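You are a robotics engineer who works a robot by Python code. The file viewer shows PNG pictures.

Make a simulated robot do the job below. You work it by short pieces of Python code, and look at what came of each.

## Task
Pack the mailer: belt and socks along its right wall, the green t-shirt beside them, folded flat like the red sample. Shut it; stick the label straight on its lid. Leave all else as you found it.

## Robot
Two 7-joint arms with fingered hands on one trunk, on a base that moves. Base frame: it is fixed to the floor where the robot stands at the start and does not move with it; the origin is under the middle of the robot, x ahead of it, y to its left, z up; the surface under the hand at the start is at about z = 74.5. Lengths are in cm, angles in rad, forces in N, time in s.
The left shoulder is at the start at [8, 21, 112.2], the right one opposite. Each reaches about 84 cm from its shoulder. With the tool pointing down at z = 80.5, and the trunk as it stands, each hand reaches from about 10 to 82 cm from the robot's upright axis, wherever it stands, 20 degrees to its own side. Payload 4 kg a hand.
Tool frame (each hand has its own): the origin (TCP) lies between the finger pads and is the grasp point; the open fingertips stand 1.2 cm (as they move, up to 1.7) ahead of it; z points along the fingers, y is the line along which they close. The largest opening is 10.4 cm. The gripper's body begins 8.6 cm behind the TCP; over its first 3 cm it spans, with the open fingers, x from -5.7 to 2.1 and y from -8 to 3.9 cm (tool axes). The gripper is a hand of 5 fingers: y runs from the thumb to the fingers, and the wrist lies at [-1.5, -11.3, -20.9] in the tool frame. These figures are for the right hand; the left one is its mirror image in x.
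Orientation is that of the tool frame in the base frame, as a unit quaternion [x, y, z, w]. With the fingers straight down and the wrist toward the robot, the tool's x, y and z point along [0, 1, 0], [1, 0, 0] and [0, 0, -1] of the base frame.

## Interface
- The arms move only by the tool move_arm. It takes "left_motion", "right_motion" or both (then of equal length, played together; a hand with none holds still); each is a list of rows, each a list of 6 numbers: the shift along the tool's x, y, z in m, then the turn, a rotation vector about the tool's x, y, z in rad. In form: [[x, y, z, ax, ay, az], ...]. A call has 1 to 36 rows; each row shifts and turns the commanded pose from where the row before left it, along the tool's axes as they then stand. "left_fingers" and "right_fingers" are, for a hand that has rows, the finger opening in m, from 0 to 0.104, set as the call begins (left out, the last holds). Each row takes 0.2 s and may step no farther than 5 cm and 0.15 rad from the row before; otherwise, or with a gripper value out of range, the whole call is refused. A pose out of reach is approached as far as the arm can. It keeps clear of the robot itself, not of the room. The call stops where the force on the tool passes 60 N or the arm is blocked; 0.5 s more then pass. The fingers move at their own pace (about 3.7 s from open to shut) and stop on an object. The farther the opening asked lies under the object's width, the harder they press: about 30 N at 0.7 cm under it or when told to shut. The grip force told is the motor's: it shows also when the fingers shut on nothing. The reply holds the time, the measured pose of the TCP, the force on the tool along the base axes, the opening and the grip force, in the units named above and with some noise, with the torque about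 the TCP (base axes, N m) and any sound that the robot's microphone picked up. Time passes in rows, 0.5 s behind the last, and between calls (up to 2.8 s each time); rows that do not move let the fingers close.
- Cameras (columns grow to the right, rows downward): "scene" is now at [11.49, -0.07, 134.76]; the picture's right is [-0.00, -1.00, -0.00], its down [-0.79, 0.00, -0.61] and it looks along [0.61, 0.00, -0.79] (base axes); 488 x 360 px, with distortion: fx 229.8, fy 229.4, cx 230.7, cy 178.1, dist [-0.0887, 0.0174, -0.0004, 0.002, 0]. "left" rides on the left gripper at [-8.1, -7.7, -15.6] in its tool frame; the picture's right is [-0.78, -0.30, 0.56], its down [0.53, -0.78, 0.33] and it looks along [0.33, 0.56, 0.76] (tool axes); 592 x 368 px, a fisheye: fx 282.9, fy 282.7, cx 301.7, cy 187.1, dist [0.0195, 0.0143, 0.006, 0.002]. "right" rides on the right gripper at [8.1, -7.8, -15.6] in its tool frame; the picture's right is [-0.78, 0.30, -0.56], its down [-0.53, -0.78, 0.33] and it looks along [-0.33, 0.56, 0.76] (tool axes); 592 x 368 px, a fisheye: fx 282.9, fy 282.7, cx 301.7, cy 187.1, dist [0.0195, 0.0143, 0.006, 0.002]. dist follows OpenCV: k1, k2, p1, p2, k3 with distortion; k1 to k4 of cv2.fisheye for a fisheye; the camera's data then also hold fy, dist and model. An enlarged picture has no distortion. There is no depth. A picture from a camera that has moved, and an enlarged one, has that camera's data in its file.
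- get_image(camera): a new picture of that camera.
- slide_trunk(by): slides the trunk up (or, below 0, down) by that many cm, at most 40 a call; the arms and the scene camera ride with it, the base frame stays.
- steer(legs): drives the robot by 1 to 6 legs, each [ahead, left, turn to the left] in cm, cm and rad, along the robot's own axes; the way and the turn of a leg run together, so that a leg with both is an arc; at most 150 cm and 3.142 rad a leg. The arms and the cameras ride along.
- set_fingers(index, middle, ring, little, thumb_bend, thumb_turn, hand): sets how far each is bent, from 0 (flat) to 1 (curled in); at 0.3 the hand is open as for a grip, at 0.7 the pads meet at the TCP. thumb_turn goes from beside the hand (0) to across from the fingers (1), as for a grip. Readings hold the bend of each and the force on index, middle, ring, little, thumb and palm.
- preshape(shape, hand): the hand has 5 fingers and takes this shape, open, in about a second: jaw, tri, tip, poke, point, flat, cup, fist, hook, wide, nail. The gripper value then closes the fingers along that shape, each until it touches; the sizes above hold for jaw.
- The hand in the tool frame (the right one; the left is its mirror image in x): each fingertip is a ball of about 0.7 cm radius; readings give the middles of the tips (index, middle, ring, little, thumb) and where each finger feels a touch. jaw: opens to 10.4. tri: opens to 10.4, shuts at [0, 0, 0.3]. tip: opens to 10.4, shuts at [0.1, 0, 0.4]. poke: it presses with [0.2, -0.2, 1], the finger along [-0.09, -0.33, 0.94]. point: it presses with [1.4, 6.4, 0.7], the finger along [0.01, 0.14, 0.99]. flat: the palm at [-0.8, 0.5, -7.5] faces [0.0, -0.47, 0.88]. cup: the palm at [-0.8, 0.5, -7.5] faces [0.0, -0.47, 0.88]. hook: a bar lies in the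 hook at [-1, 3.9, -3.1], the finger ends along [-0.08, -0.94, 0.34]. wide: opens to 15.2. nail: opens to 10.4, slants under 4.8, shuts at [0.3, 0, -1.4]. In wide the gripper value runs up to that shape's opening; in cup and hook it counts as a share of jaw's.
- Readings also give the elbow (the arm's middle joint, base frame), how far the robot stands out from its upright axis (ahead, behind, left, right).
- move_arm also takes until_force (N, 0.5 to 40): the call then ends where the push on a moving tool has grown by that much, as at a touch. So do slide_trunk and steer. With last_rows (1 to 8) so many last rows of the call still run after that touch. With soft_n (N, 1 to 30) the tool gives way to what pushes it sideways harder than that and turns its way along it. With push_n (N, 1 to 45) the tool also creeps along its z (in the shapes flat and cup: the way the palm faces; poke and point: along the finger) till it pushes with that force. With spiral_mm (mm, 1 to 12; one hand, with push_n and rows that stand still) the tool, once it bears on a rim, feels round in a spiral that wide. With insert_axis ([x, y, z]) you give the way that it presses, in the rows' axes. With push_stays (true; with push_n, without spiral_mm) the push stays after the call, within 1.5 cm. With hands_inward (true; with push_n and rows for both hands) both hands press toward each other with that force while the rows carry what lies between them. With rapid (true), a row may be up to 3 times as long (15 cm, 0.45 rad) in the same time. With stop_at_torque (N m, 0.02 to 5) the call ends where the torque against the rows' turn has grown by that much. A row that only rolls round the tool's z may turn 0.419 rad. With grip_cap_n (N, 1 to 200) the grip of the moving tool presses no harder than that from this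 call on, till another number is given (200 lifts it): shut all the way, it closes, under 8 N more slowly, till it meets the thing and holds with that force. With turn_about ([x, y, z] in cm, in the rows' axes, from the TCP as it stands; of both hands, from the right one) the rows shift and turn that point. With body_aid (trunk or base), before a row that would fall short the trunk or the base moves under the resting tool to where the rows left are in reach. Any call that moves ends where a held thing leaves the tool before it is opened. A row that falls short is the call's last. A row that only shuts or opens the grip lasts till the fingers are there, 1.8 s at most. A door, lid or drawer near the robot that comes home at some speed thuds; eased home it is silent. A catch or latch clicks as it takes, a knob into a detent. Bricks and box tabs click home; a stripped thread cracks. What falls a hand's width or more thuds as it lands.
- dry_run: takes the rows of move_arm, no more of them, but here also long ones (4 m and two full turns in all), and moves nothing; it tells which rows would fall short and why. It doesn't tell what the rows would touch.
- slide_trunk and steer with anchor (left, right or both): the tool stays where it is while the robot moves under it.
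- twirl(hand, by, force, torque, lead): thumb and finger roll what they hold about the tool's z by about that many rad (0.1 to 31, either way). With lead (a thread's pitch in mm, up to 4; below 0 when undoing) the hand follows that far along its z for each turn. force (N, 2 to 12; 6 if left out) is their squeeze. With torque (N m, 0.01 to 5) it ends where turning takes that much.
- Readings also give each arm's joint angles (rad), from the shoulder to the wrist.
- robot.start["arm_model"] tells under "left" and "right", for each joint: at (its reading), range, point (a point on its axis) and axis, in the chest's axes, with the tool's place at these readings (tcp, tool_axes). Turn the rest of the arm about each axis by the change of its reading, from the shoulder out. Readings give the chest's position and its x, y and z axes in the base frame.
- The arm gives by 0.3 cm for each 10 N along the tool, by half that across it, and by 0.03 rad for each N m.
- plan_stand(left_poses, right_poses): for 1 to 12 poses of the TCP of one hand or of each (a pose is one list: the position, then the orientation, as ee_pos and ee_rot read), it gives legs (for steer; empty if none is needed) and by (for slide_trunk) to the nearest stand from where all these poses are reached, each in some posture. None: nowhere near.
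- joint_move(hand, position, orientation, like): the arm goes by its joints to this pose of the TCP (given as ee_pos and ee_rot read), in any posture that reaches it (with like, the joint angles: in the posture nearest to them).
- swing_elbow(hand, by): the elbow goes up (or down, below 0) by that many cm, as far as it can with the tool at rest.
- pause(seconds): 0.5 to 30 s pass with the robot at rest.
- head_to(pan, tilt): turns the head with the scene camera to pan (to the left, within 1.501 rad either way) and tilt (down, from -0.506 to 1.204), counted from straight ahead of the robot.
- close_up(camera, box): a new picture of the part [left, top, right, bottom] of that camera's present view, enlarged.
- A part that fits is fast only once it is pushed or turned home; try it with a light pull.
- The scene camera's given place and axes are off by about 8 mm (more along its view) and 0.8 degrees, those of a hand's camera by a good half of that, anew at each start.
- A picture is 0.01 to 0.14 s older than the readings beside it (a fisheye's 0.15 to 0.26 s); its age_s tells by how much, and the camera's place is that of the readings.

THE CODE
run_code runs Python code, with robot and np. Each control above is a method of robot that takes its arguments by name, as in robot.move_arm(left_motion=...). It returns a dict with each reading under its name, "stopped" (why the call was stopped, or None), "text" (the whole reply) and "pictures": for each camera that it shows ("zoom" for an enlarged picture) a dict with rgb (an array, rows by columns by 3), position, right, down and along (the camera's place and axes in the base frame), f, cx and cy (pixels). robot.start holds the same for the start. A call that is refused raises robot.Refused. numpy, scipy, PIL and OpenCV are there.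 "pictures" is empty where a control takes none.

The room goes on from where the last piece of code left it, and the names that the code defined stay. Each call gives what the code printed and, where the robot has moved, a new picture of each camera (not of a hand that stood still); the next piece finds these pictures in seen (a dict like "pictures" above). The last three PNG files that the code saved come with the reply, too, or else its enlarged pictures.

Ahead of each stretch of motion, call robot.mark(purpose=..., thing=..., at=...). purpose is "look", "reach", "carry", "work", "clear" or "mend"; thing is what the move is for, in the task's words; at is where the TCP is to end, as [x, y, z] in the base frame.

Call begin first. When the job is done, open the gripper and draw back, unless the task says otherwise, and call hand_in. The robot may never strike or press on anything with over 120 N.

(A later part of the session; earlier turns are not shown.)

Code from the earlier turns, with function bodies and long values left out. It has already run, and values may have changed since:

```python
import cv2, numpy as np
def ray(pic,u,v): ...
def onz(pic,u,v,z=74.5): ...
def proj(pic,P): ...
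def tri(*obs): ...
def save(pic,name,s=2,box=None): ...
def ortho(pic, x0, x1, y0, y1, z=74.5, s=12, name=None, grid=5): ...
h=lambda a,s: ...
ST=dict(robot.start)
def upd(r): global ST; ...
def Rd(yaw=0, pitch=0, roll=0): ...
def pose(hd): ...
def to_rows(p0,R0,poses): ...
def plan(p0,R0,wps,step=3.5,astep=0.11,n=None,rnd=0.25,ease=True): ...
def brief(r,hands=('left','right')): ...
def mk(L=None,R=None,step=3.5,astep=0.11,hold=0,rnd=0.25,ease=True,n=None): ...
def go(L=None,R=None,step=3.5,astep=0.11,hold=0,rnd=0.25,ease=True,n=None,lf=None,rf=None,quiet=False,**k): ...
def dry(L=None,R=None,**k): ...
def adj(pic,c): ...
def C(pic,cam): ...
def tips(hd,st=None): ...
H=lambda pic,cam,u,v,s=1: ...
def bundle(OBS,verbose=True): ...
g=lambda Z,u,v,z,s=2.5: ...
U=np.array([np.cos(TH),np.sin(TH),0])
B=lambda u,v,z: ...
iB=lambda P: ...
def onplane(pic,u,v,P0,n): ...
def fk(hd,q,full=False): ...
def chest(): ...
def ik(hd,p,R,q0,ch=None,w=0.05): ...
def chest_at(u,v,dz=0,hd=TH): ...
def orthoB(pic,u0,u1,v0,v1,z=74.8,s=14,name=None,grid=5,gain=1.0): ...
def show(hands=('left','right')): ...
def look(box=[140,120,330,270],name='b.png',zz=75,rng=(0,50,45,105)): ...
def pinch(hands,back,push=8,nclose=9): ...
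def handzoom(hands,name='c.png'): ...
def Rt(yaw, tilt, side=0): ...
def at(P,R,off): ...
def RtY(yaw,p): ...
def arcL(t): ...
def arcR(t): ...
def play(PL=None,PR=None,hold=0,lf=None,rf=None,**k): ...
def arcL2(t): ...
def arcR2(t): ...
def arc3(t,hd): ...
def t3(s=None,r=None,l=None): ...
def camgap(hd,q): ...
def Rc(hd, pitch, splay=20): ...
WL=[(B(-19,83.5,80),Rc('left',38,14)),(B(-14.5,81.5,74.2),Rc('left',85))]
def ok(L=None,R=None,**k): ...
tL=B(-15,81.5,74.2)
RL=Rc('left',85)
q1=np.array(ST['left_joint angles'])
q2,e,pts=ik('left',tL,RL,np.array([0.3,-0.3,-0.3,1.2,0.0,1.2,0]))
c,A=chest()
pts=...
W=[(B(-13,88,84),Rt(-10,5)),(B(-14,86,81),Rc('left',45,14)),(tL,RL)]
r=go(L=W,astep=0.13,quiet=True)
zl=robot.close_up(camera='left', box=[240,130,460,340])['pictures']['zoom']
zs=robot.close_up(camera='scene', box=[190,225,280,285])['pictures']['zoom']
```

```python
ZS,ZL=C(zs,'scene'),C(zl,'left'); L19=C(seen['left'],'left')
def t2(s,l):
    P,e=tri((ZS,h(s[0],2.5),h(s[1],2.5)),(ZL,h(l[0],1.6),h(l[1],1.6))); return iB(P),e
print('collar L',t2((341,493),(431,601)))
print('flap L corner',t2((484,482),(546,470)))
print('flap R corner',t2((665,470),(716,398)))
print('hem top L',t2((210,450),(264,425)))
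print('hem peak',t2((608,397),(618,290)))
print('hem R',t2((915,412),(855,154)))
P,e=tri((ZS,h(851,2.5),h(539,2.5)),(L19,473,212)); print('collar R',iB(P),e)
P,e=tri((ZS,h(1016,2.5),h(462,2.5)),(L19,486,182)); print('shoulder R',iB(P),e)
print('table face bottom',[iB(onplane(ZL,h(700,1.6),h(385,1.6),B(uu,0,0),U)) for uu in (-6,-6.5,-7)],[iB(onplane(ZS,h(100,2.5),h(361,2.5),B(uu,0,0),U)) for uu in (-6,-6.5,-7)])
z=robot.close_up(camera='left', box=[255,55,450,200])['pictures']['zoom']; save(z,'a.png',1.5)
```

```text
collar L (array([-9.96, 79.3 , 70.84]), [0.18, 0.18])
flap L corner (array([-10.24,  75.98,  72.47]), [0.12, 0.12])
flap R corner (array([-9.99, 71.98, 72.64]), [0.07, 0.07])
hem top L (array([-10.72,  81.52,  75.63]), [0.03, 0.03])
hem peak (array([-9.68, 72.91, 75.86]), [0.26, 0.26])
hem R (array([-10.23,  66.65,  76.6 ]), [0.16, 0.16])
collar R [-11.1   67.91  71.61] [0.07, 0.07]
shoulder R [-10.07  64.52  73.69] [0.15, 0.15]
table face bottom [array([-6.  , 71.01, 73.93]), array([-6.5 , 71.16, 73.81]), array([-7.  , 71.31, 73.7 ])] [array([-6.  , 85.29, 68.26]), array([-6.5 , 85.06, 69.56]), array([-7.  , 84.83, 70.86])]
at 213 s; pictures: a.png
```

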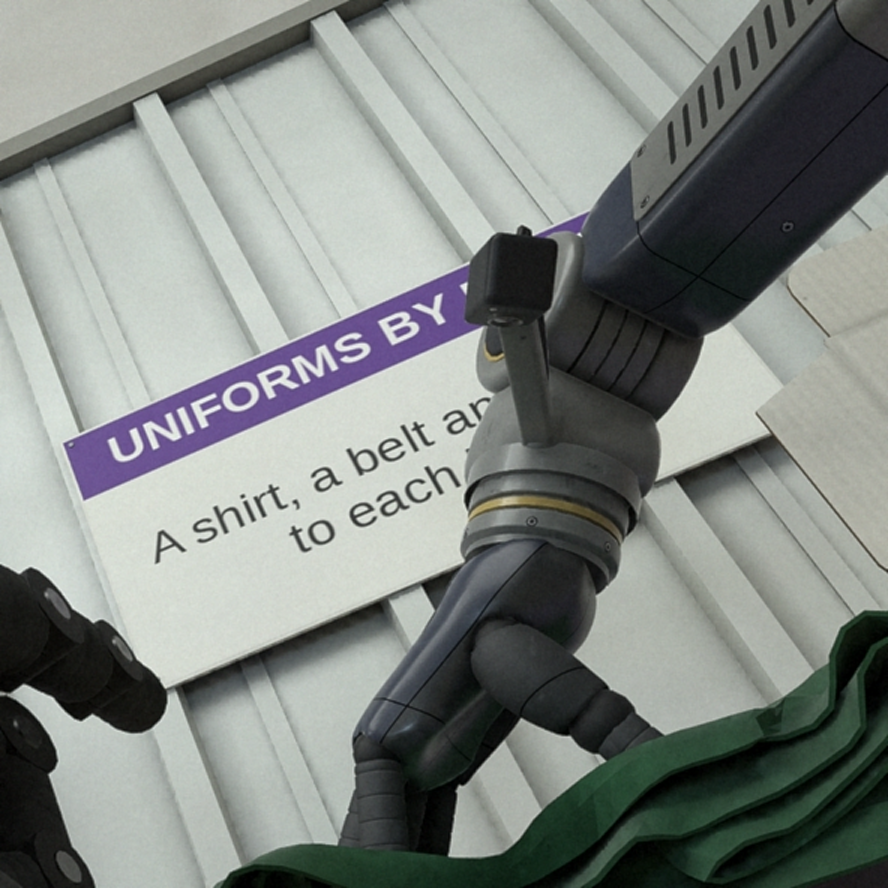

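```python
r=go(L=[(B(-8.2,79.8,74.0),RL)],step=1.5,until_force=8,quiet=True); print(r['stopped']); show(['left'])
robot.mark(purpose='work',thing='green t-shirt (clamp the left corner)',at=list(B(-8.1,79.8,74.7)))
r=go(L=[(B(-8.1,79.8,74.7),RL)],n=10,hold=6,lf=0,grip_cap_n=40,quiet=True); print(r['stopped']); show(); print(ST['left_gripper_force'])
zl=robot.close_up(camera='left', box=[240,130,460,340])['pictures']['zoom']; save(np.clip(zl['rgb']*1.5,0,255),'c.png',1.6)
zs=robot.close_up(camera='scene', box=[190,225,280,285])['pictures']['zoom']; save(np.clip(zs['rgb']*1.6,0,255),'b.png',2)
```

```text
None
left tcp [-8.12 79.74 73.97] tips [[-7.3, 79.6, 79.1], [-12.2, 82.2, 73.9], [-8.3, 79.6, 68.7]] elb [-43.92 100.31  87.  ] w 8.84 ff [0.0, 0.0, 0.0, 0.1, 0.0, 0.0] F [-7.5, -3.1, 2.9]
None
left tcp [-8.19 79.81 74.67] tips [[-7.6, 79.6, 76.3], [-13.4, 82.6, 74.9], [-8.1, 79.8, 74.6]] elb [-44.53 100.79  87.3 ] w 0.0 ff [0.0, 0.0, 0.0, 0.0, 0.0, 0.1] F [-6.6, -2.7, 3.7]
right tcp [ 4.51 72.97 76.44] tips [[5.1, 77.9, 76.0], [7.0, 78.4, 76.1], [3.1, 67.5, 76.2]] elb [-20.7   44.01  90.4 ] w 9.08 ff [0.0, 0.0, 0.0, 0.0, 0.1, 0.0] F [0.9, -1.5, 2.3]
30.3
at 227 s; pictures: scene, left, c.png, b.png
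```

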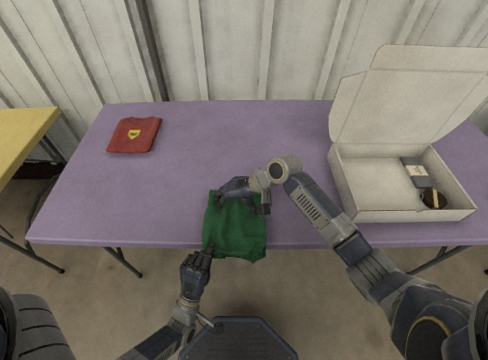

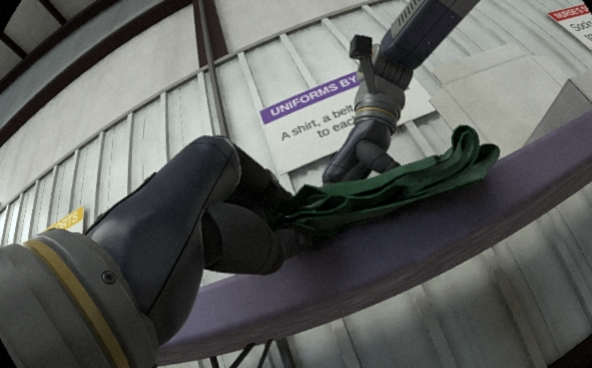

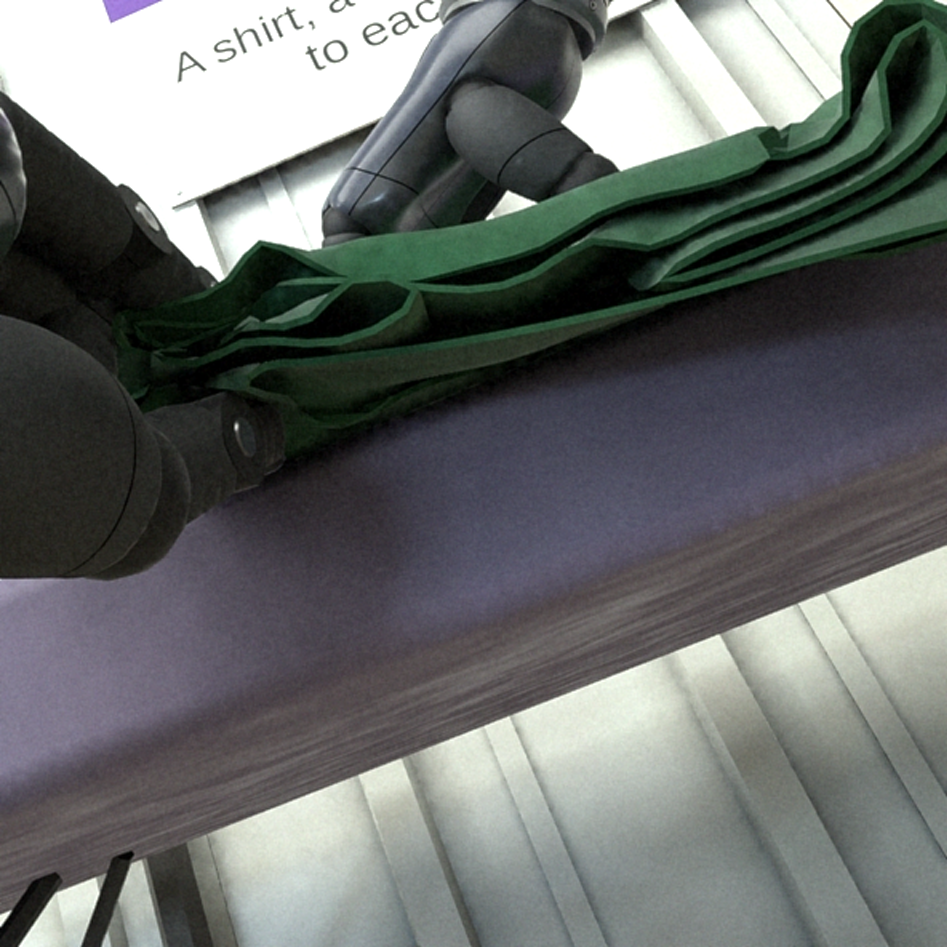

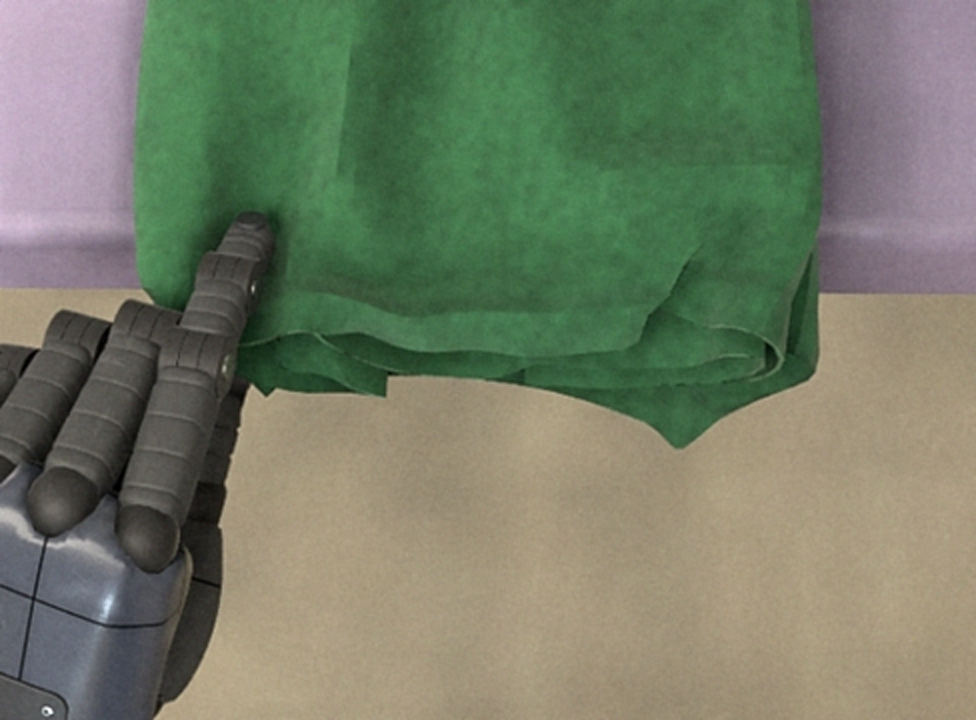

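```python
RR=Rc('right',85)
robot.mark(purpose='reach',thing='green t-shirt (right shoulder corner, all layers)',at=list(B(-8.2,67.4,74)))
r=go(R=[(B(4.5,72.5,80),RtY(76,1)),(B(1,66,85),RtY(55,4))],step=2.5,quiet=True)
r=upd(robot.preshape(shape='tip',hand='right'))
W=[(B(-10,60,85),Rt(18,12)),(B(-14,61.5,81),Rc('right',48,16)),(B(-15,65.5,74.2),RR)]
if ok(R=W,astep=0.13):
    r=go(R=W,astep=0.13,rf=9,quiet=True); print(r['stopped']); show()
    print(ok(R=[(B(-8.2,67.4,74.0),RR)]))
```

```text
None
left tcp [-8.22 79.83 74.71] tips [[-7.6, 79.6, 76.3], [-13.5, 82.6, 74.9], [-8.1, 79.8, 74.6]] elb [-44.53 100.79  87.3 ] w 0.0 ff [0.0, 0.1, 0.0, 0.1, 0.0, 0.0] F [-6.3, -1.1, 3.3]
right tcp [-15.02  65.53  74.28] tips [[-14.3, 65.6, 79.5], [-19.2, 63.1, 74.2], [-15.3, 65.6, 68.9]] elb [-46.4   42.74  88.5 ] w 8.76 ff [0.0, 0.0, 0.0, 0.0, 0.0, 0.0] F [2.5, -0.2, -2.0]
True
at 234 s; pictures: scene, right
```

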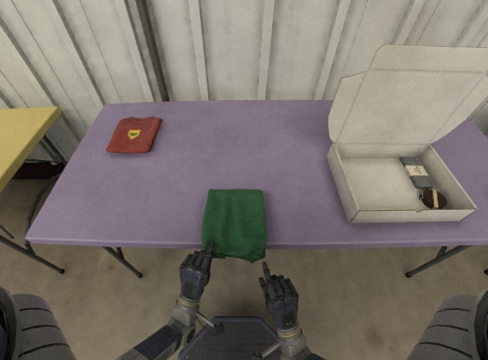

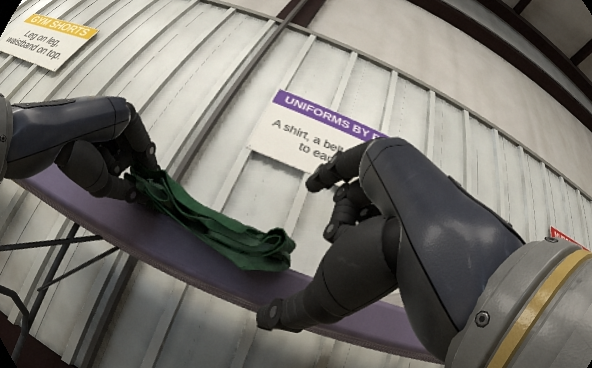

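```python
r=go(R=[(B(-8.2,67.3,74.1),RR)],step=1.6,quiet=True)
robot.mark(purpose='work',thing='green t-shirt (clamp the right corner)',at=list(B(-8.15,67.3,74.9)))
r=go(R=[(B(-8.15,67.3,74.9),RR)],n=10,hold=5,rf=0,grip_cap_n=40,quiet=True); print(r['stopped']); show()
zr=robot.close_up(camera='right', box=[130,130,350,340])['pictures']['zoom']; save(np.clip(zr['rgb']*1.5,0,255),'c.png',1.6)
def both(path,vc,half=6.25,splay=20):
    return ([(B(u,vc+half,z),Rc('left',p,splay)) for u,z,p in path],[(B(u,vc-half,z),Rc('right',p,splay)) for u,z,p in path])
WL,WR=both([(-6.8,80,76),(-2,89,60),(2,97,48)],73.55)
if ok(L=WL,R=WR,step=2.2):
    robot.mark(purpose='carry',thing='green t-shirt',at=list(B(22,15,77.5)))
    r=go(L=WL,R=WR,step=2.2,astep=0.08,quiet=True); print(r['stopped']); show()
    zs=robot.close_up(camera='scene', box=[170,130,300,240])['pictures']['zoom']; save(np.clip(zs['rgb']*1.5,0,255),'b.png',2)
```

```text
None
left tcp [-8.21 79.82 74.72] tips [[-7.6, 79.6, 76.3], [-13.5, 82.6, 74.9], [-8.1, 79.8, 74.7]] elb [-44.53 100.79  87.3 ] w 0.0 ff [0.0, 0.0, 0.0, 0.0, 0.0, 0.1] F [-6.3, -1.3, 3.4]
right tcp [-8.13 67.36 74.87] tips [[-7.5, 67.6, 76.5], [-13.3, 64.5, 75.2], [-8.0, 67.5, 74.7]] elb [-43.92  45.    87.  ] w 0.14 ff [0.0, 0.0, 0.1, 0.1, 0.0, 0.0] F [1.5, 0.3, -2.8]
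None
left tcp [ 2.1  79.85 96.92] tips [[3.5, 79.7, 97.8], [-2.0, 82.6, 100.3], [2.2, 79.9, 96.8]] elb [-46.48  88.32  87.4 ] w 0.0 ff [0.1, 0.0, 0.0, 0.0, 0.1, 0.0] F [-4.9, -0.8, -0.4]
right tcp [ 1.9  67.23 97.04] tips [[3.2, 67.4, 97.8], [-2.1, 64.4, 100.4], [1.9, 67.4, 96.8]] elb [-47.09  58.95  88.3 ] w 0.17 ff [0.0, 0.0, 0.0, 0.0, 0.1, 0.0] F [0.9, 0.1, -4.1]
at 247 s; pictures: scene, right, left, c.png, b.png
```

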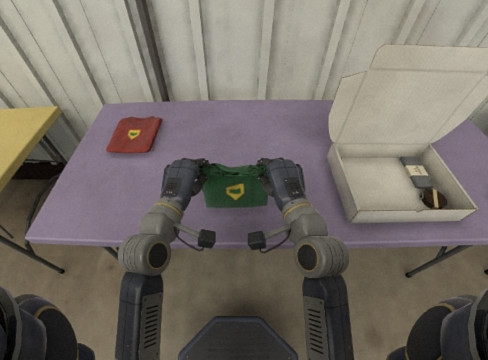

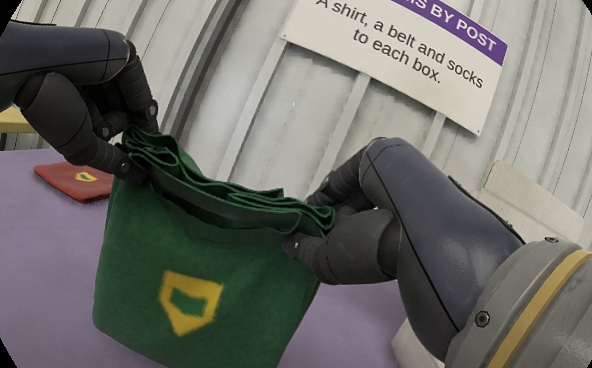

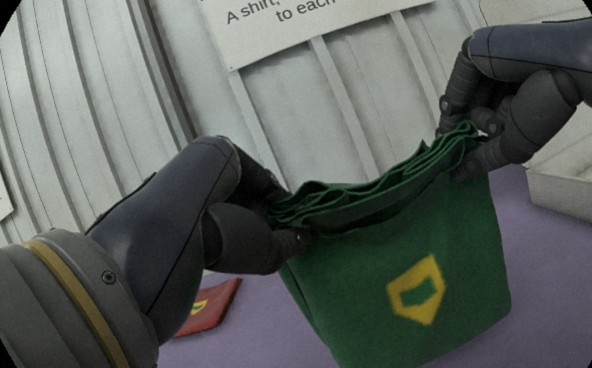

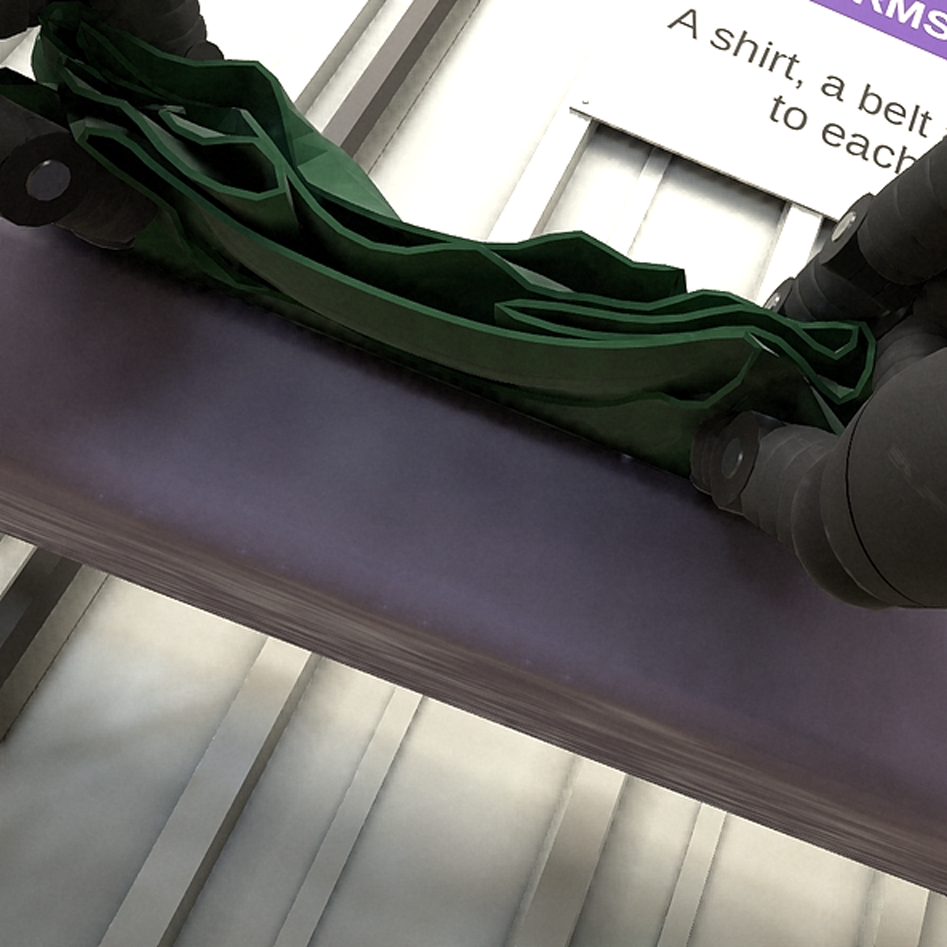

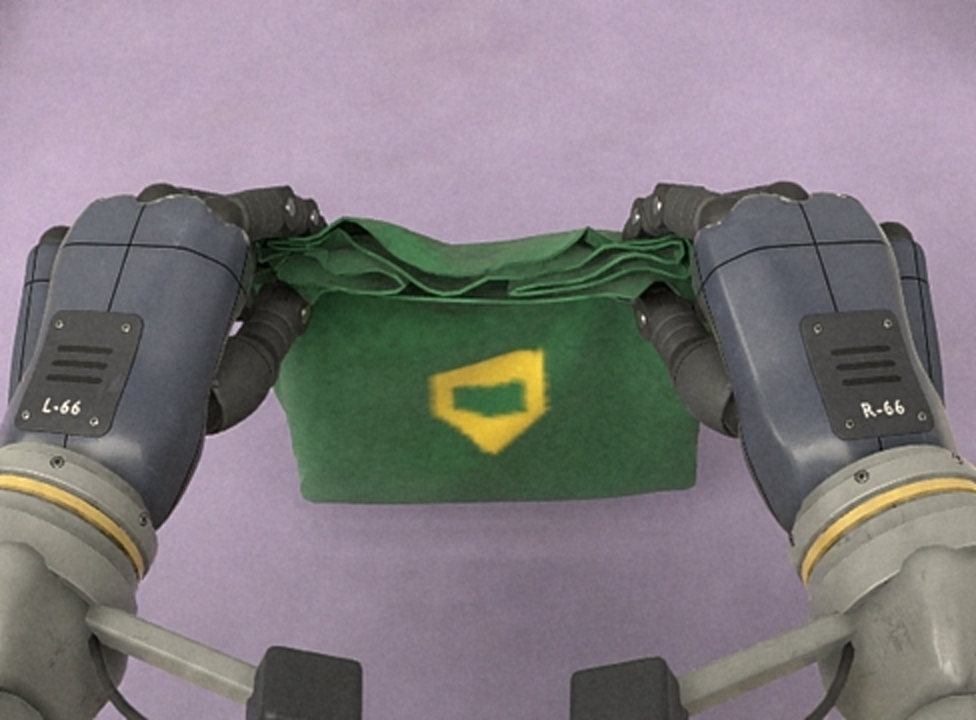

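```python
robot.mark(purpose='carry',thing='green t-shirt',at=list(B(4,15.3,106.5)))
r=upd(robot.slide_trunk(by=9.5)); print(r['stopped'])
r=upd(robot.steer(legs=[[2.0,-52,0]])); print(r['stopped'],iB(ST['robot x, y, heading'][:2]+[0]),ST['robot x, y, heading']); show()
zs=robot.close_up(camera='scene', box=[140,120,340,260])['pictures']['zoom']; save(np.clip(zs['rgb']*1.2,0,255),'b.png',2.5)
```

```text
None
None [-41.58  19.37   0.  ] [13.16, 13.24, -0.21]
left tcp [  4.31  27.09 106.44] tips [[5.7, 26.9, 107.4], [0.2, 29.9, 109.8], [4.4, 27.1, 106.3]] elb [-44.2   35.74  96.9 ] w 0.0 ff [0.1, 0.1, 0.1, 0.0, 0.1, 0.0] F [-6.0, -2.0, 1.8]
right tcp [  4.05  14.43 106.57] tips [[5.3, 14.6, 107.3], [0.0, 11.6, 109.9], [4.0, 14.6, 106.4]] elb [-44.93   5.53  97.5 ] w 0.17 ff [0.0, 0.1, 0.2, 0.0, 0.0, 0.1] F [1.8, 0.6, -5.8]
at 252 s; pictures: scene, right, left, b.png
```

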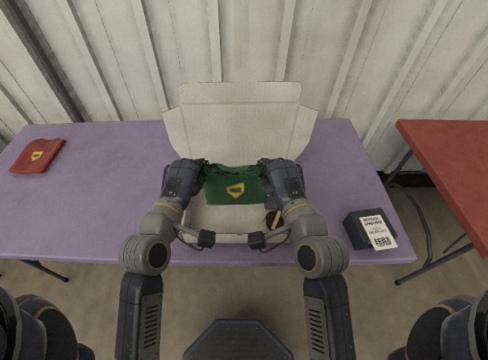

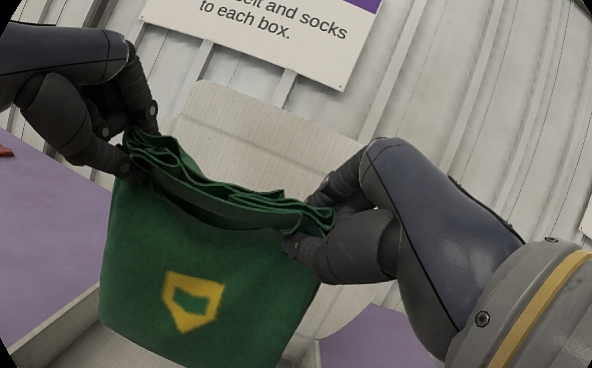

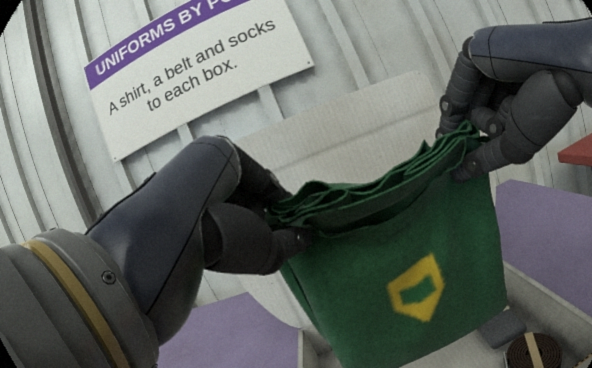

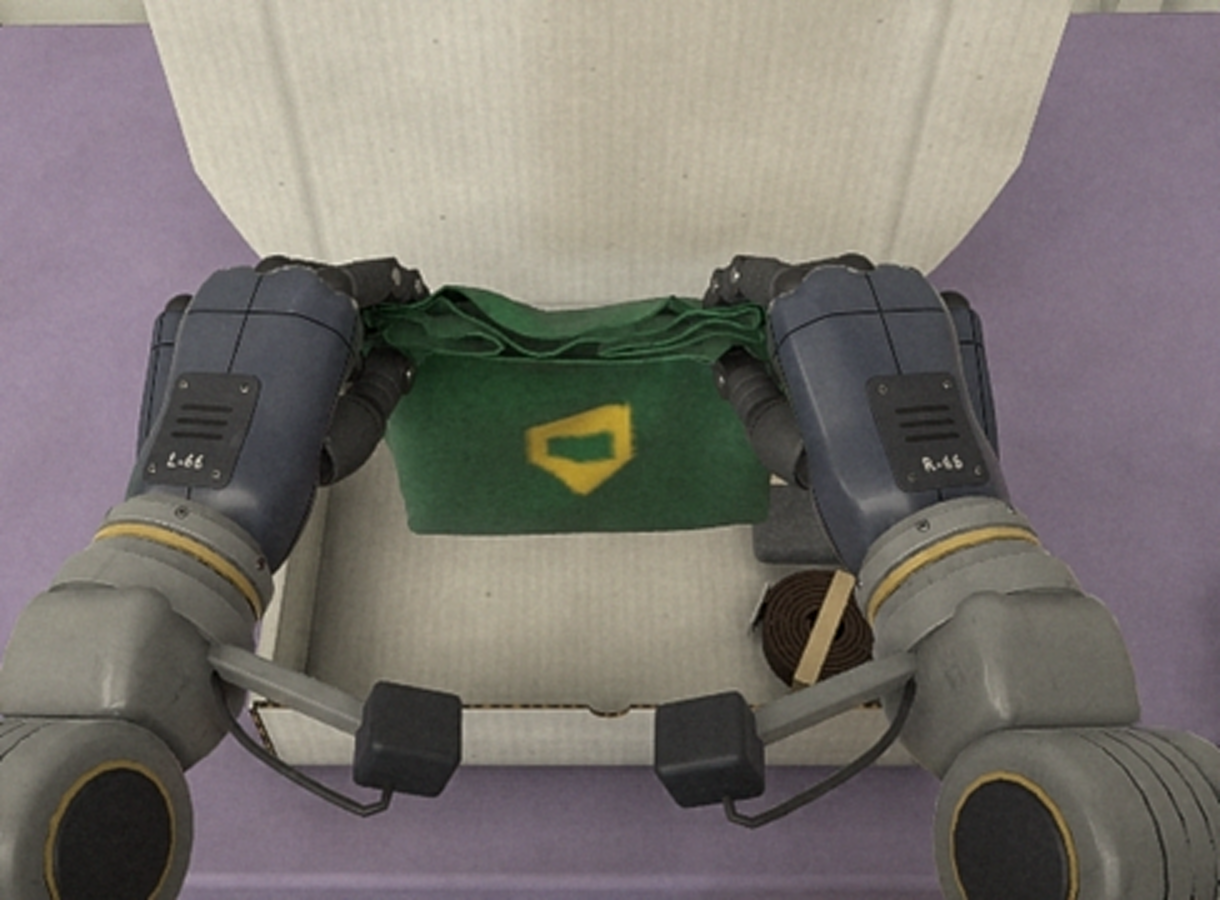

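```python
S20=dict(seen); ZS=C(zs,'scene'); L20=C(S20['left'],'left'); R20=C(S20['right'],'right')
g=lambda u,v,z:iB(onz(ZS,h(u,2.5),h(v,2.5),z))
print('FTL',g(252,703,81.7),'notch',g(590,706,81.7),g(632,706,81.7),'front bottom',g(275,765,74.5),g(800,767,74.5),'belt',g(820,622,76.8),'sock corner',g(754,555,76.3))
P,e=tri((ZS,h(410,2.5),h(531,2.5)),(R20,99,319)); print('BL',iB(P),e)
P,e=tri((ZS,h(768,2.5),h(519,2.5)),(L20,508,309)); print('BR',iB(P),e)
P,e=tri((ZS,h(586,2.5),h(494,2.5)),(L20,427,324),(R20,184,334)); print('crest tip',iB(P),e)
```

```text
FTL [-0.06 37.53 81.7 ] notch [-0.18 19.7  81.7 ] [-0.17 17.5  81.7 ] front bottom [-0.48 37.52 74.5 ] [-0.5   7.83 74.5 ] belt [ 7.39  6.14 76.8 ] sock corner [12.23  9.56 76.3 ]
BL [ 5.91 28.82 89.38] [0.12, 0.12]
BR [ 6.67 10.54 89.01] [0.07, 0.07]
crest tip [ 5.34 19.88 93.76] [0.18, 0.16, 0.17]
at 252 s; pictures: none, as the robot has not moved
```

```python
WL,WR=both([(2.6,101,30),(2.6,95.5,20),(7,92.5,14),(14,86.5,6),(19.3,81,0),(21.7,78,0)],22.0,half=6.3)
if ok(L=WL,R=WR,step=2.0,astep=0.08):
    robot.mark(purpose='carry',thing='green t-shirt',at=list(WR[-1][0]))
    r=go(L=WL[:2],R=WR[:2],step=2.0,astep=0.08,quiet=True); print(r['stopped']); show()
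    zs=robot.close_up(camera='scene', box=[160,150,320,270])['pictures']['zoom']; save(np.clip(zs['rgb']*1.2,0,255),'b.png',2.5)
```

```text
None
left tcp [ 2.63 28.13 95.51] tips [[4.3, 27.9, 95.6], [0.6, 30.9, 100.4], [2.7, 28.2, 95.4]] elb [-41.38  36.44  95.9 ] w 0.0 ff [0.1, 0.0, 0.0, 0.0, 0.0, 0.1] F [-3.6, -0.5, 1.5]
right tcp [ 2.63 15.47 95.45] tips [[4.2, 15.7, 95.5], [0.6, 12.6, 100.3], [2.5, 15.7, 95.3]] elb [-41.81   5.27  96.4 ] w 0.17 ff [0.0, 0.0, 0.0, 0.1, 0.0, 0.0] F [0.2, -1.4, -1.9]
at 256 s; pictures: scene, right, left, b.png
```

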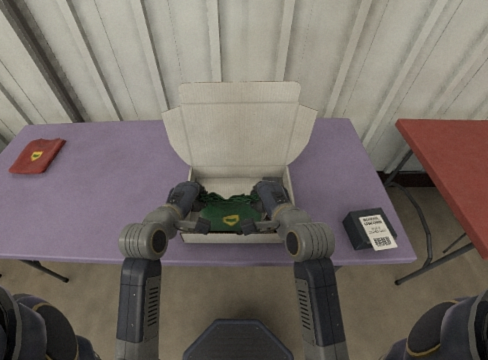

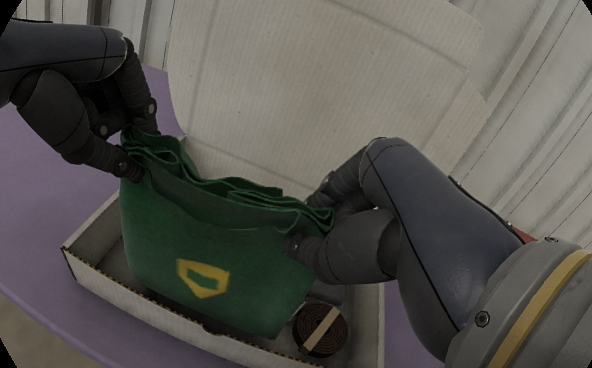

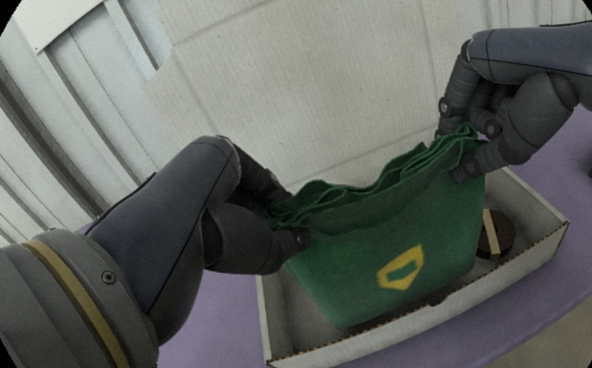

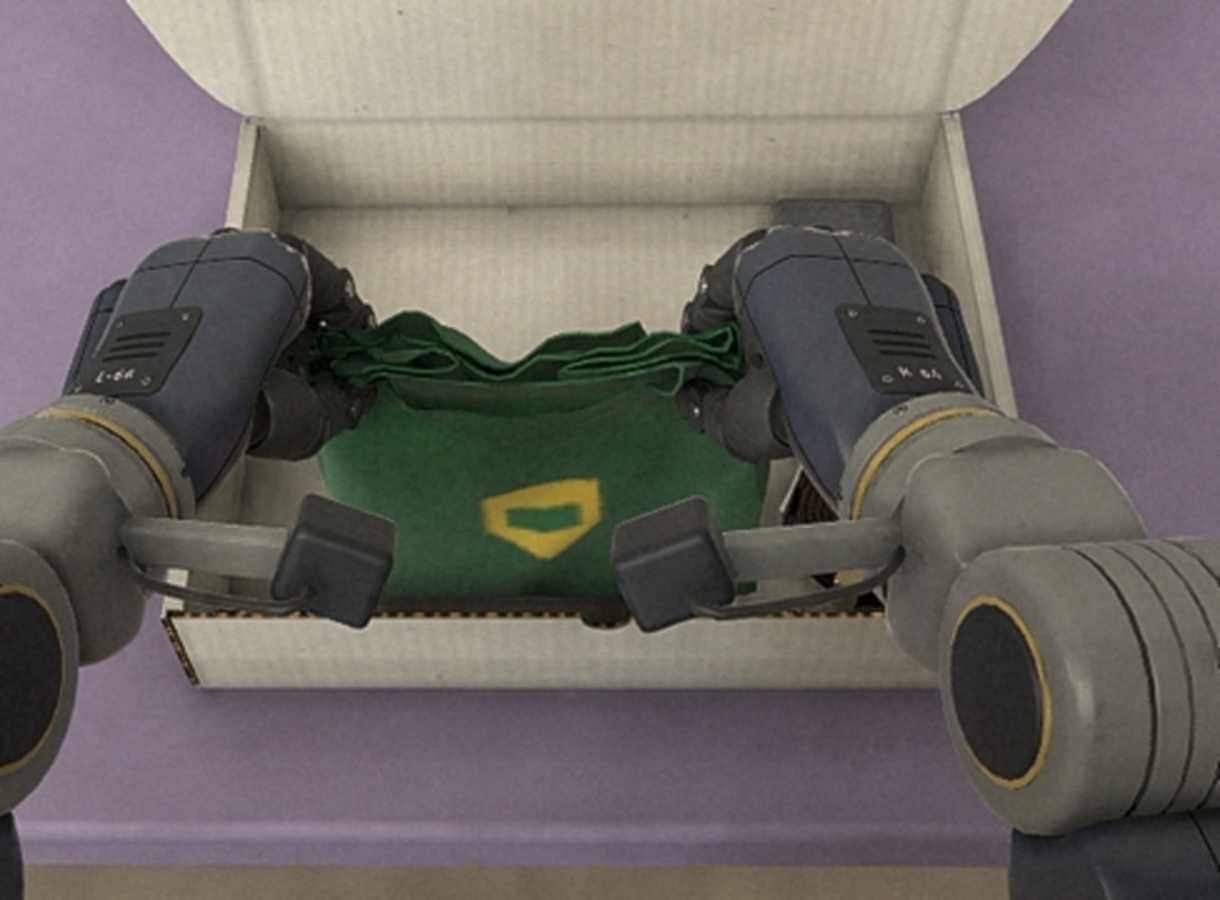

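```python
WL,WR=both([(3,93.5,19),(7.5,91,14),(14,86,6),(19.2,81,0),(21.4,78.2,0)],22.0,half=6.3)
if ok(L=WL,R=WR,step=1.8,astep=0.08):
    r=go(L=WL,R=WR,step=1.8,astep=0.08,quiet=True); print(r['stopped']); show()
    zs=robot.close_up(camera='scene', box=[160,150,320,270])['pictures']['zoom']; save(np.clip(zs['rgb']*1.2,0,255),'b.png',2.5)
    zr=robot.close_up(camera='right', box=[60,80,380,368])['pictures']['zoom']; save(np.clip(zr['rgb']*1.5,0,255),'c.png',1.6)
```

```text
None
left tcp [21.47 28.28 78.32] tips [[23.1, 28.1, 77.9], [21.2, 31.0, 83.6], [21.5, 28.4, 78.2]] elb [-18.25  47.39  99.9 ] w 0.0 ff [0.1, 0.0, 0.0, 0.0, 0.1, 0.0] F [-3.0, 1.1, -0.6]
right tcp [21.36 15.78 78.31] tips [[22.8, 16.0, 77.9], [21.2, 12.9, 83.5], [21.2, 16.0, 78.2]] elb [-15.58  -8.47 102.  ] w 0.2 ff [0.0, 0.1, 0.0, 0.0, 0.1, 0.0] F [0.1, -0.1, -1.5]
at 260 s; pictures: scene, right, left, b.png, c.png
```

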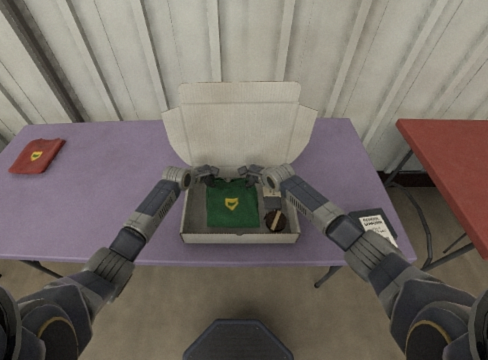

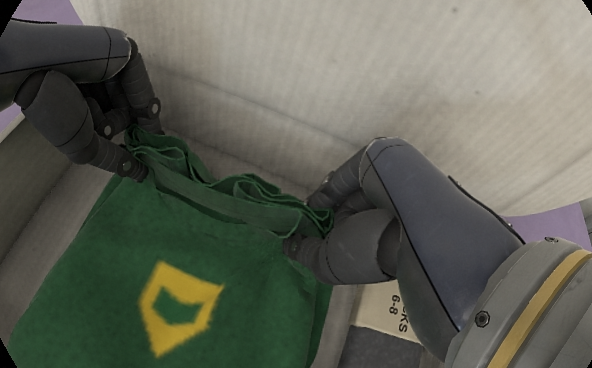

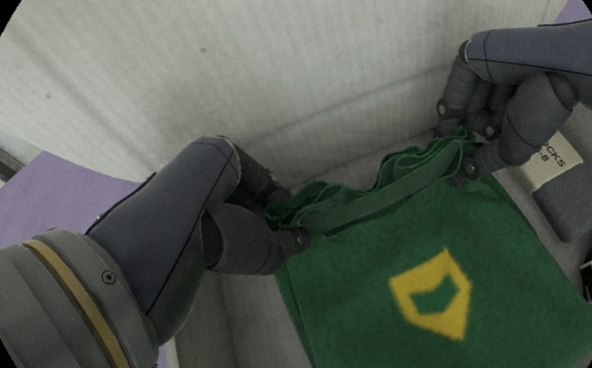

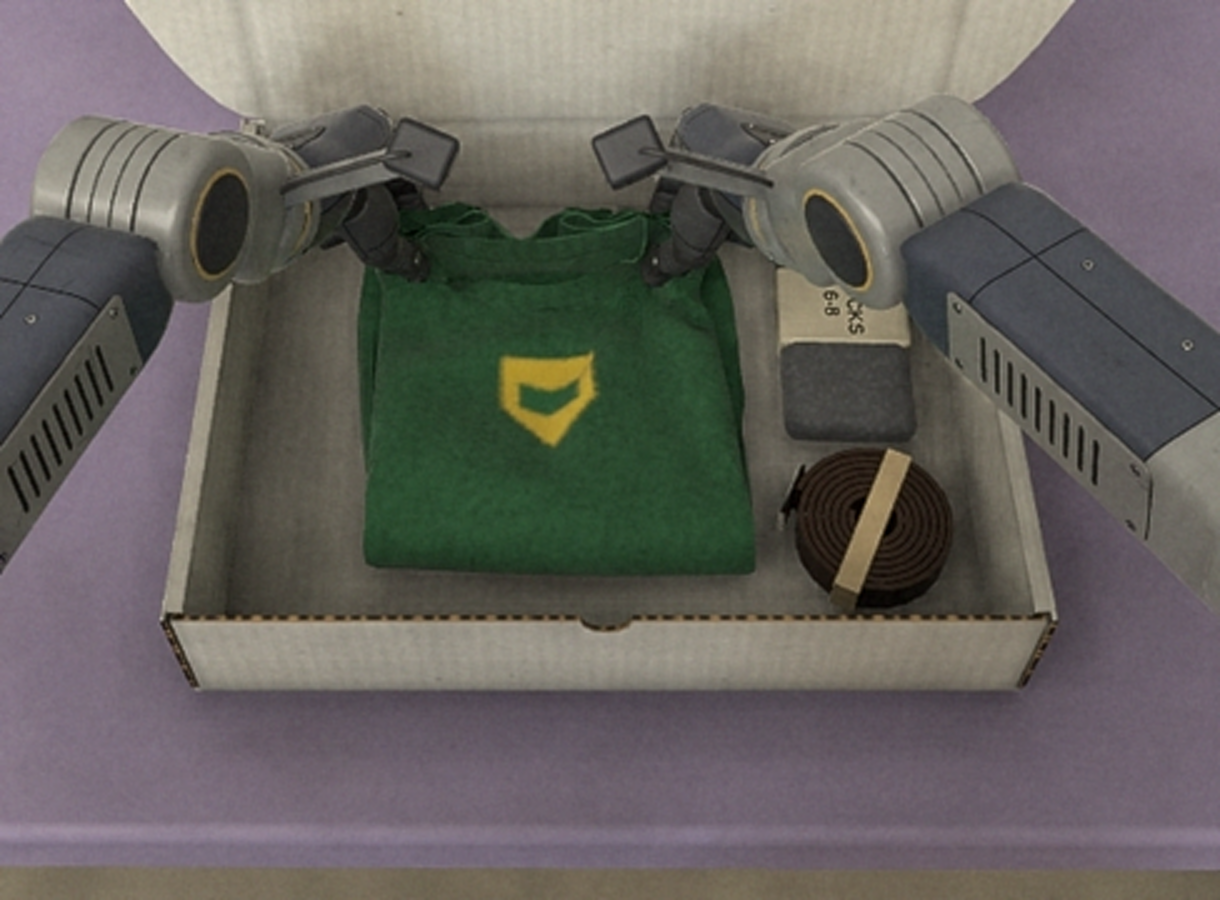

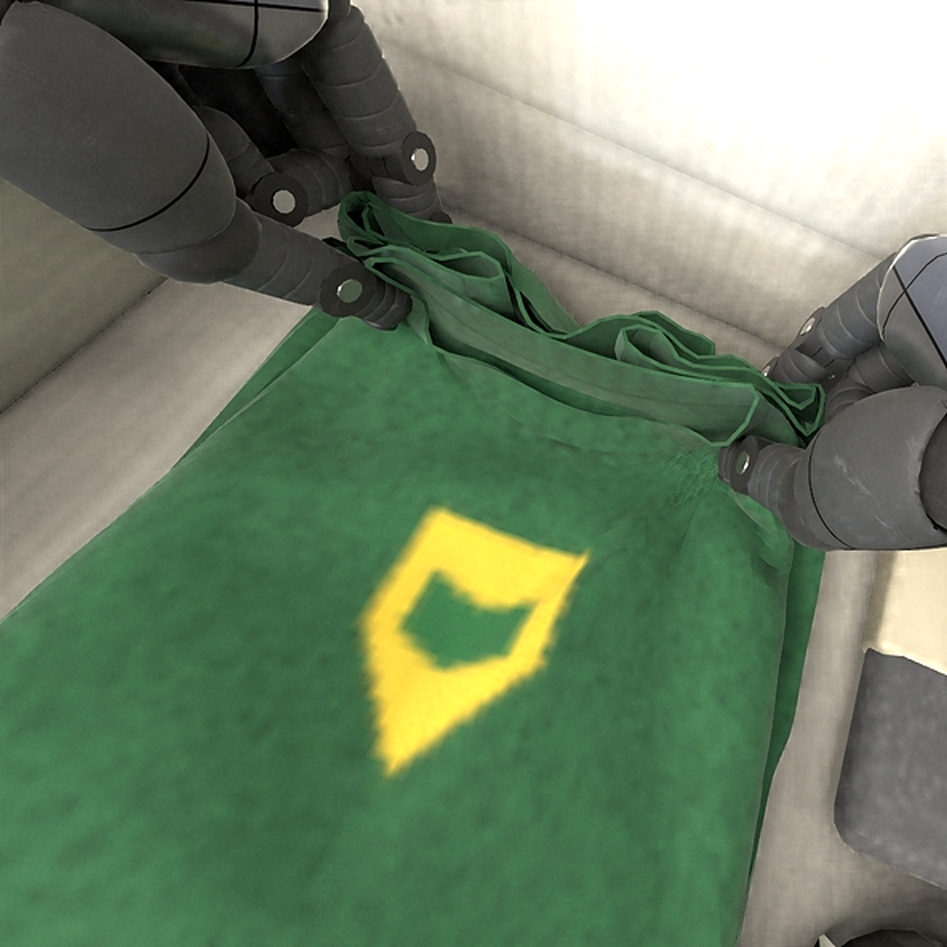

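```python
S21=dict(seen); ZS=C(zs,'scene')
g=lambda u,v,z:iB(onz(ZS,h(u,2.5),h(v,2.5),z))
print('front L',g(367,565,75.8),'front R',g(753,572,75.8),'BTL',g(244,117,81.7),'FTL',g(163,614,81.7),'FTR',g(1056,616,81.7),'back floor',g(520,206,74.8))
```

```text
front L [ 5.16 29.85 75.8 ] front R [ 4.83 11.65 75.8 ] BTL [28.21 37.52 81.7 ] FTL [-0.05 37.62 81.7 ] FTR [-0.07 -0.31 81.7 ] back floor [27.6  23.01 74.8 ]
at 260 s; pictures: none, as the robot has not moved
```

```python
WL,WR=both([(21.6,76.9,8)],22.0,half=6.3)
r=go(L=WL,R=WR,n=3,quiet=True); print(r['stopped']); show()
WL,WR=both([(22.6,77.1,16)],22.0,half=6.3)
r=go(L=WL,R=WR,n=4,lf=3.2,rf=3.2,hold=1,quiet=True); print(r['stopped']); show()
zs=robot.close_up(camera='scene', box=[180,160,300,250])['pictures']['zoom']; save(np.clip(zs['rgb']*1.2,0,255),'b.png',2)
zr=robot.close_up(camera='right', box=[60,80,380,368])['pictures']['zoom']; save(np.clip(zr['rgb']*1.5,0,255),'c.png',1.6)
```

```text
None
left tcp [21.54 28.34 77.  ] tips [[23.3, 28.1, 76.7], [20.6, 31.1, 82.2], [21.7, 28.5, 76.9]] elb [-20.54  47.11  98.5 ] w 0.0 ff [0.0, 0.0, 0.0, 0.0, 0.1, 0.0] F [-1.1, 0.3, 4.8]
right tcp [21.6  15.8  77.13] tips [[23.2, 16.0, 76.9], [20.7, 12.9, 82.3], [21.6, 15.9, 77.0]] elb [-17.7   -8.11 100.3 ] w 0.23 ff [0.1, 0.0, 0.0, 0.0, 0.1, 0.0] F [1.3, 1.5, 3.2]
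None
left tcp [22.62 28.29 76.85] tips [[23.5, 28.1, 77.1], [21.0, 31.0, 81.1], [21.7, 28.2, 76.7]] elb [-21.65  46.57  97.9 ] w 2.61 ff [0.1, 0.1, 0.0, 0.0, 0.1, 0.0] F [-1.9, 0.2, 0.8]
right tcp [22.55 15.65 76.75] tips [[23.5, 16.0, 77.1], [21.0, 13.0, 81.0], [21.7, 15.9, 76.6]] elb [-19.56  -7.07  98.9 ] w 2.52 ff [0.0, 0.1, 0.1, 0.0, 0.1, 0.0] F [-0.9, -0.8, 1.0]
at 264 s; pictures: scene, right, left, b.png, c.png
```

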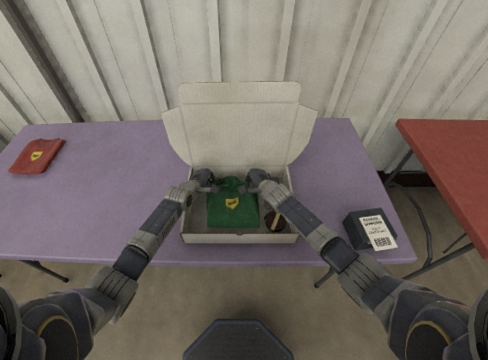

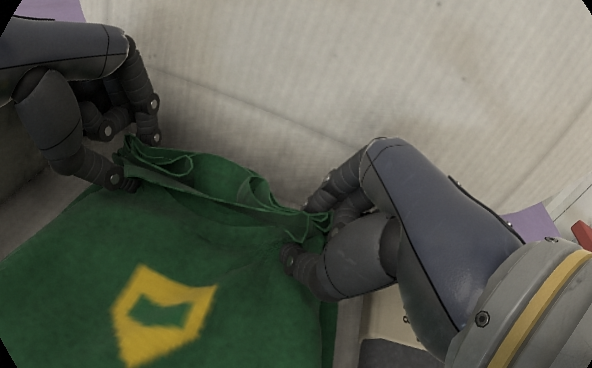

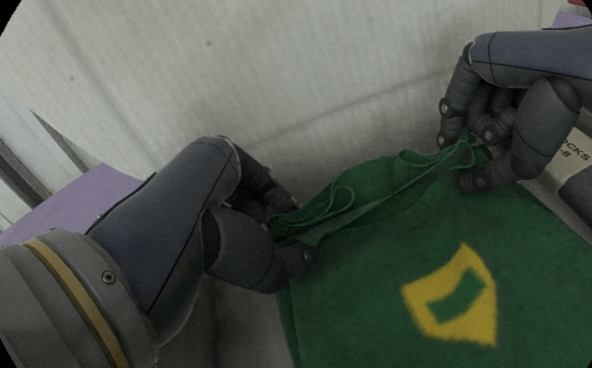

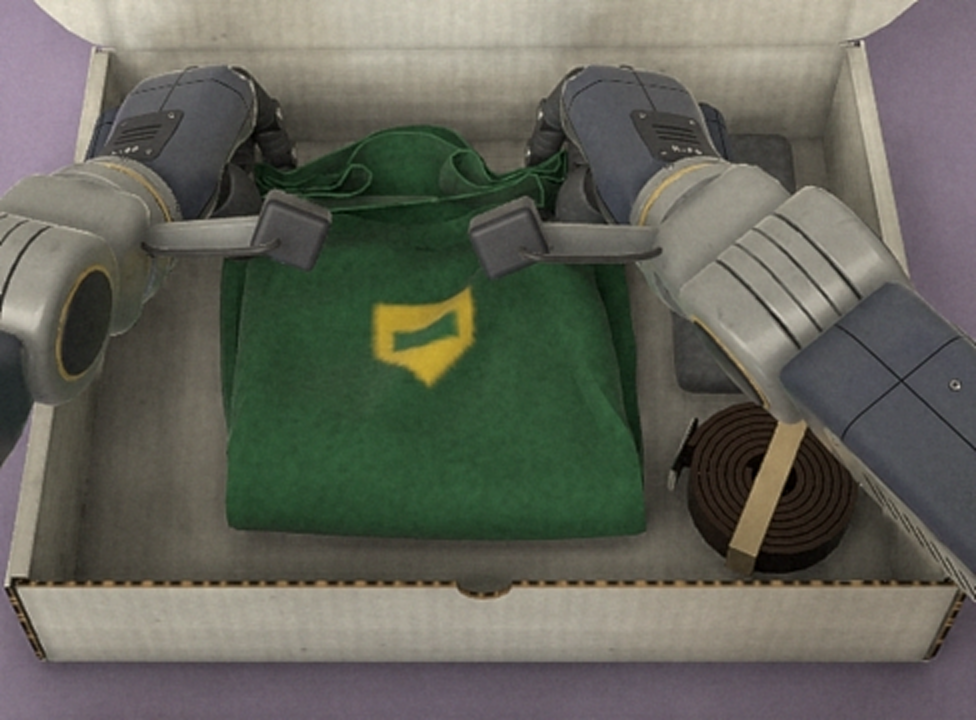

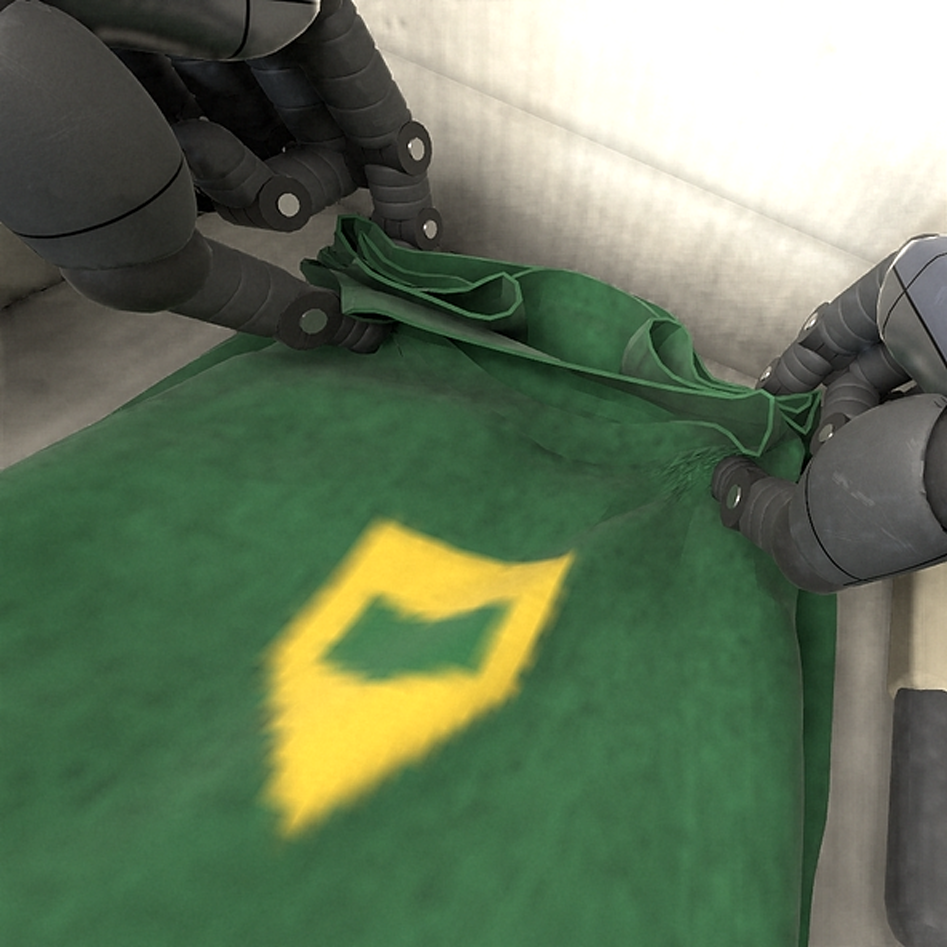

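```python
robot.mark(purpose='clear',thing='green t-shirt (collar edge)',at=list(B(14,12,87)))
WL,WR=both([(23.6,77.9,22),(24.6,78.6,27),(24.8,81.5,27),(22,85,22)],22.0,half=6.3)
WL.append((B(15,33,88),Rc('left',15,14))); WR.append((B(15,11,88),Rc('right',15,14)))
if ok(L=WL,R=WR,step=1.6,rnd=0.15):
    r=go(L=WL,R=WR,step=1.6,rnd=0.15,quiet=True); print(r['stopped']); show()
    zs=robot.close_up(camera='scene', box=[180,160,300,250])['pictures']['zoom']; save(np.clip(zs['rgb']*1.2,0,255),'b.png',2.5)
    zr=robot.close_up(camera='right', box=[60,100,340,368])['pictures']['zoom']; save(np.clip(zr['rgb']*1.5,0,255),'c.png',1.6)
```

```text
None
left tcp [14.9  33.01 88.09] tips [[17.1, 32.8, 88.4], [13.3, 35.1, 92.2], [12.9, 33.0, 87.2]] elb [-29.74  45.15  95.3 ] w 2.58 ff [0.0, 0.0, 0.1, 0.0, 0.1, 0.0] F [-4.5, -1.3, -0.1]
right tcp [15.01 11.03 87.99] tips [[17.4, 11.2, 88.2], [13.5, 9.0, 92.1], [12.7, 11.1, 87.1]] elb [-27.17  -8.79  96.4 ] w 3.36 ff [0.0, 0.0, 0.1, 0.0, 0.0, 0.1] F [2.9, 0.1, -1.7]
at 268 s; pictures: scene, right, left, b.png, c.png
```

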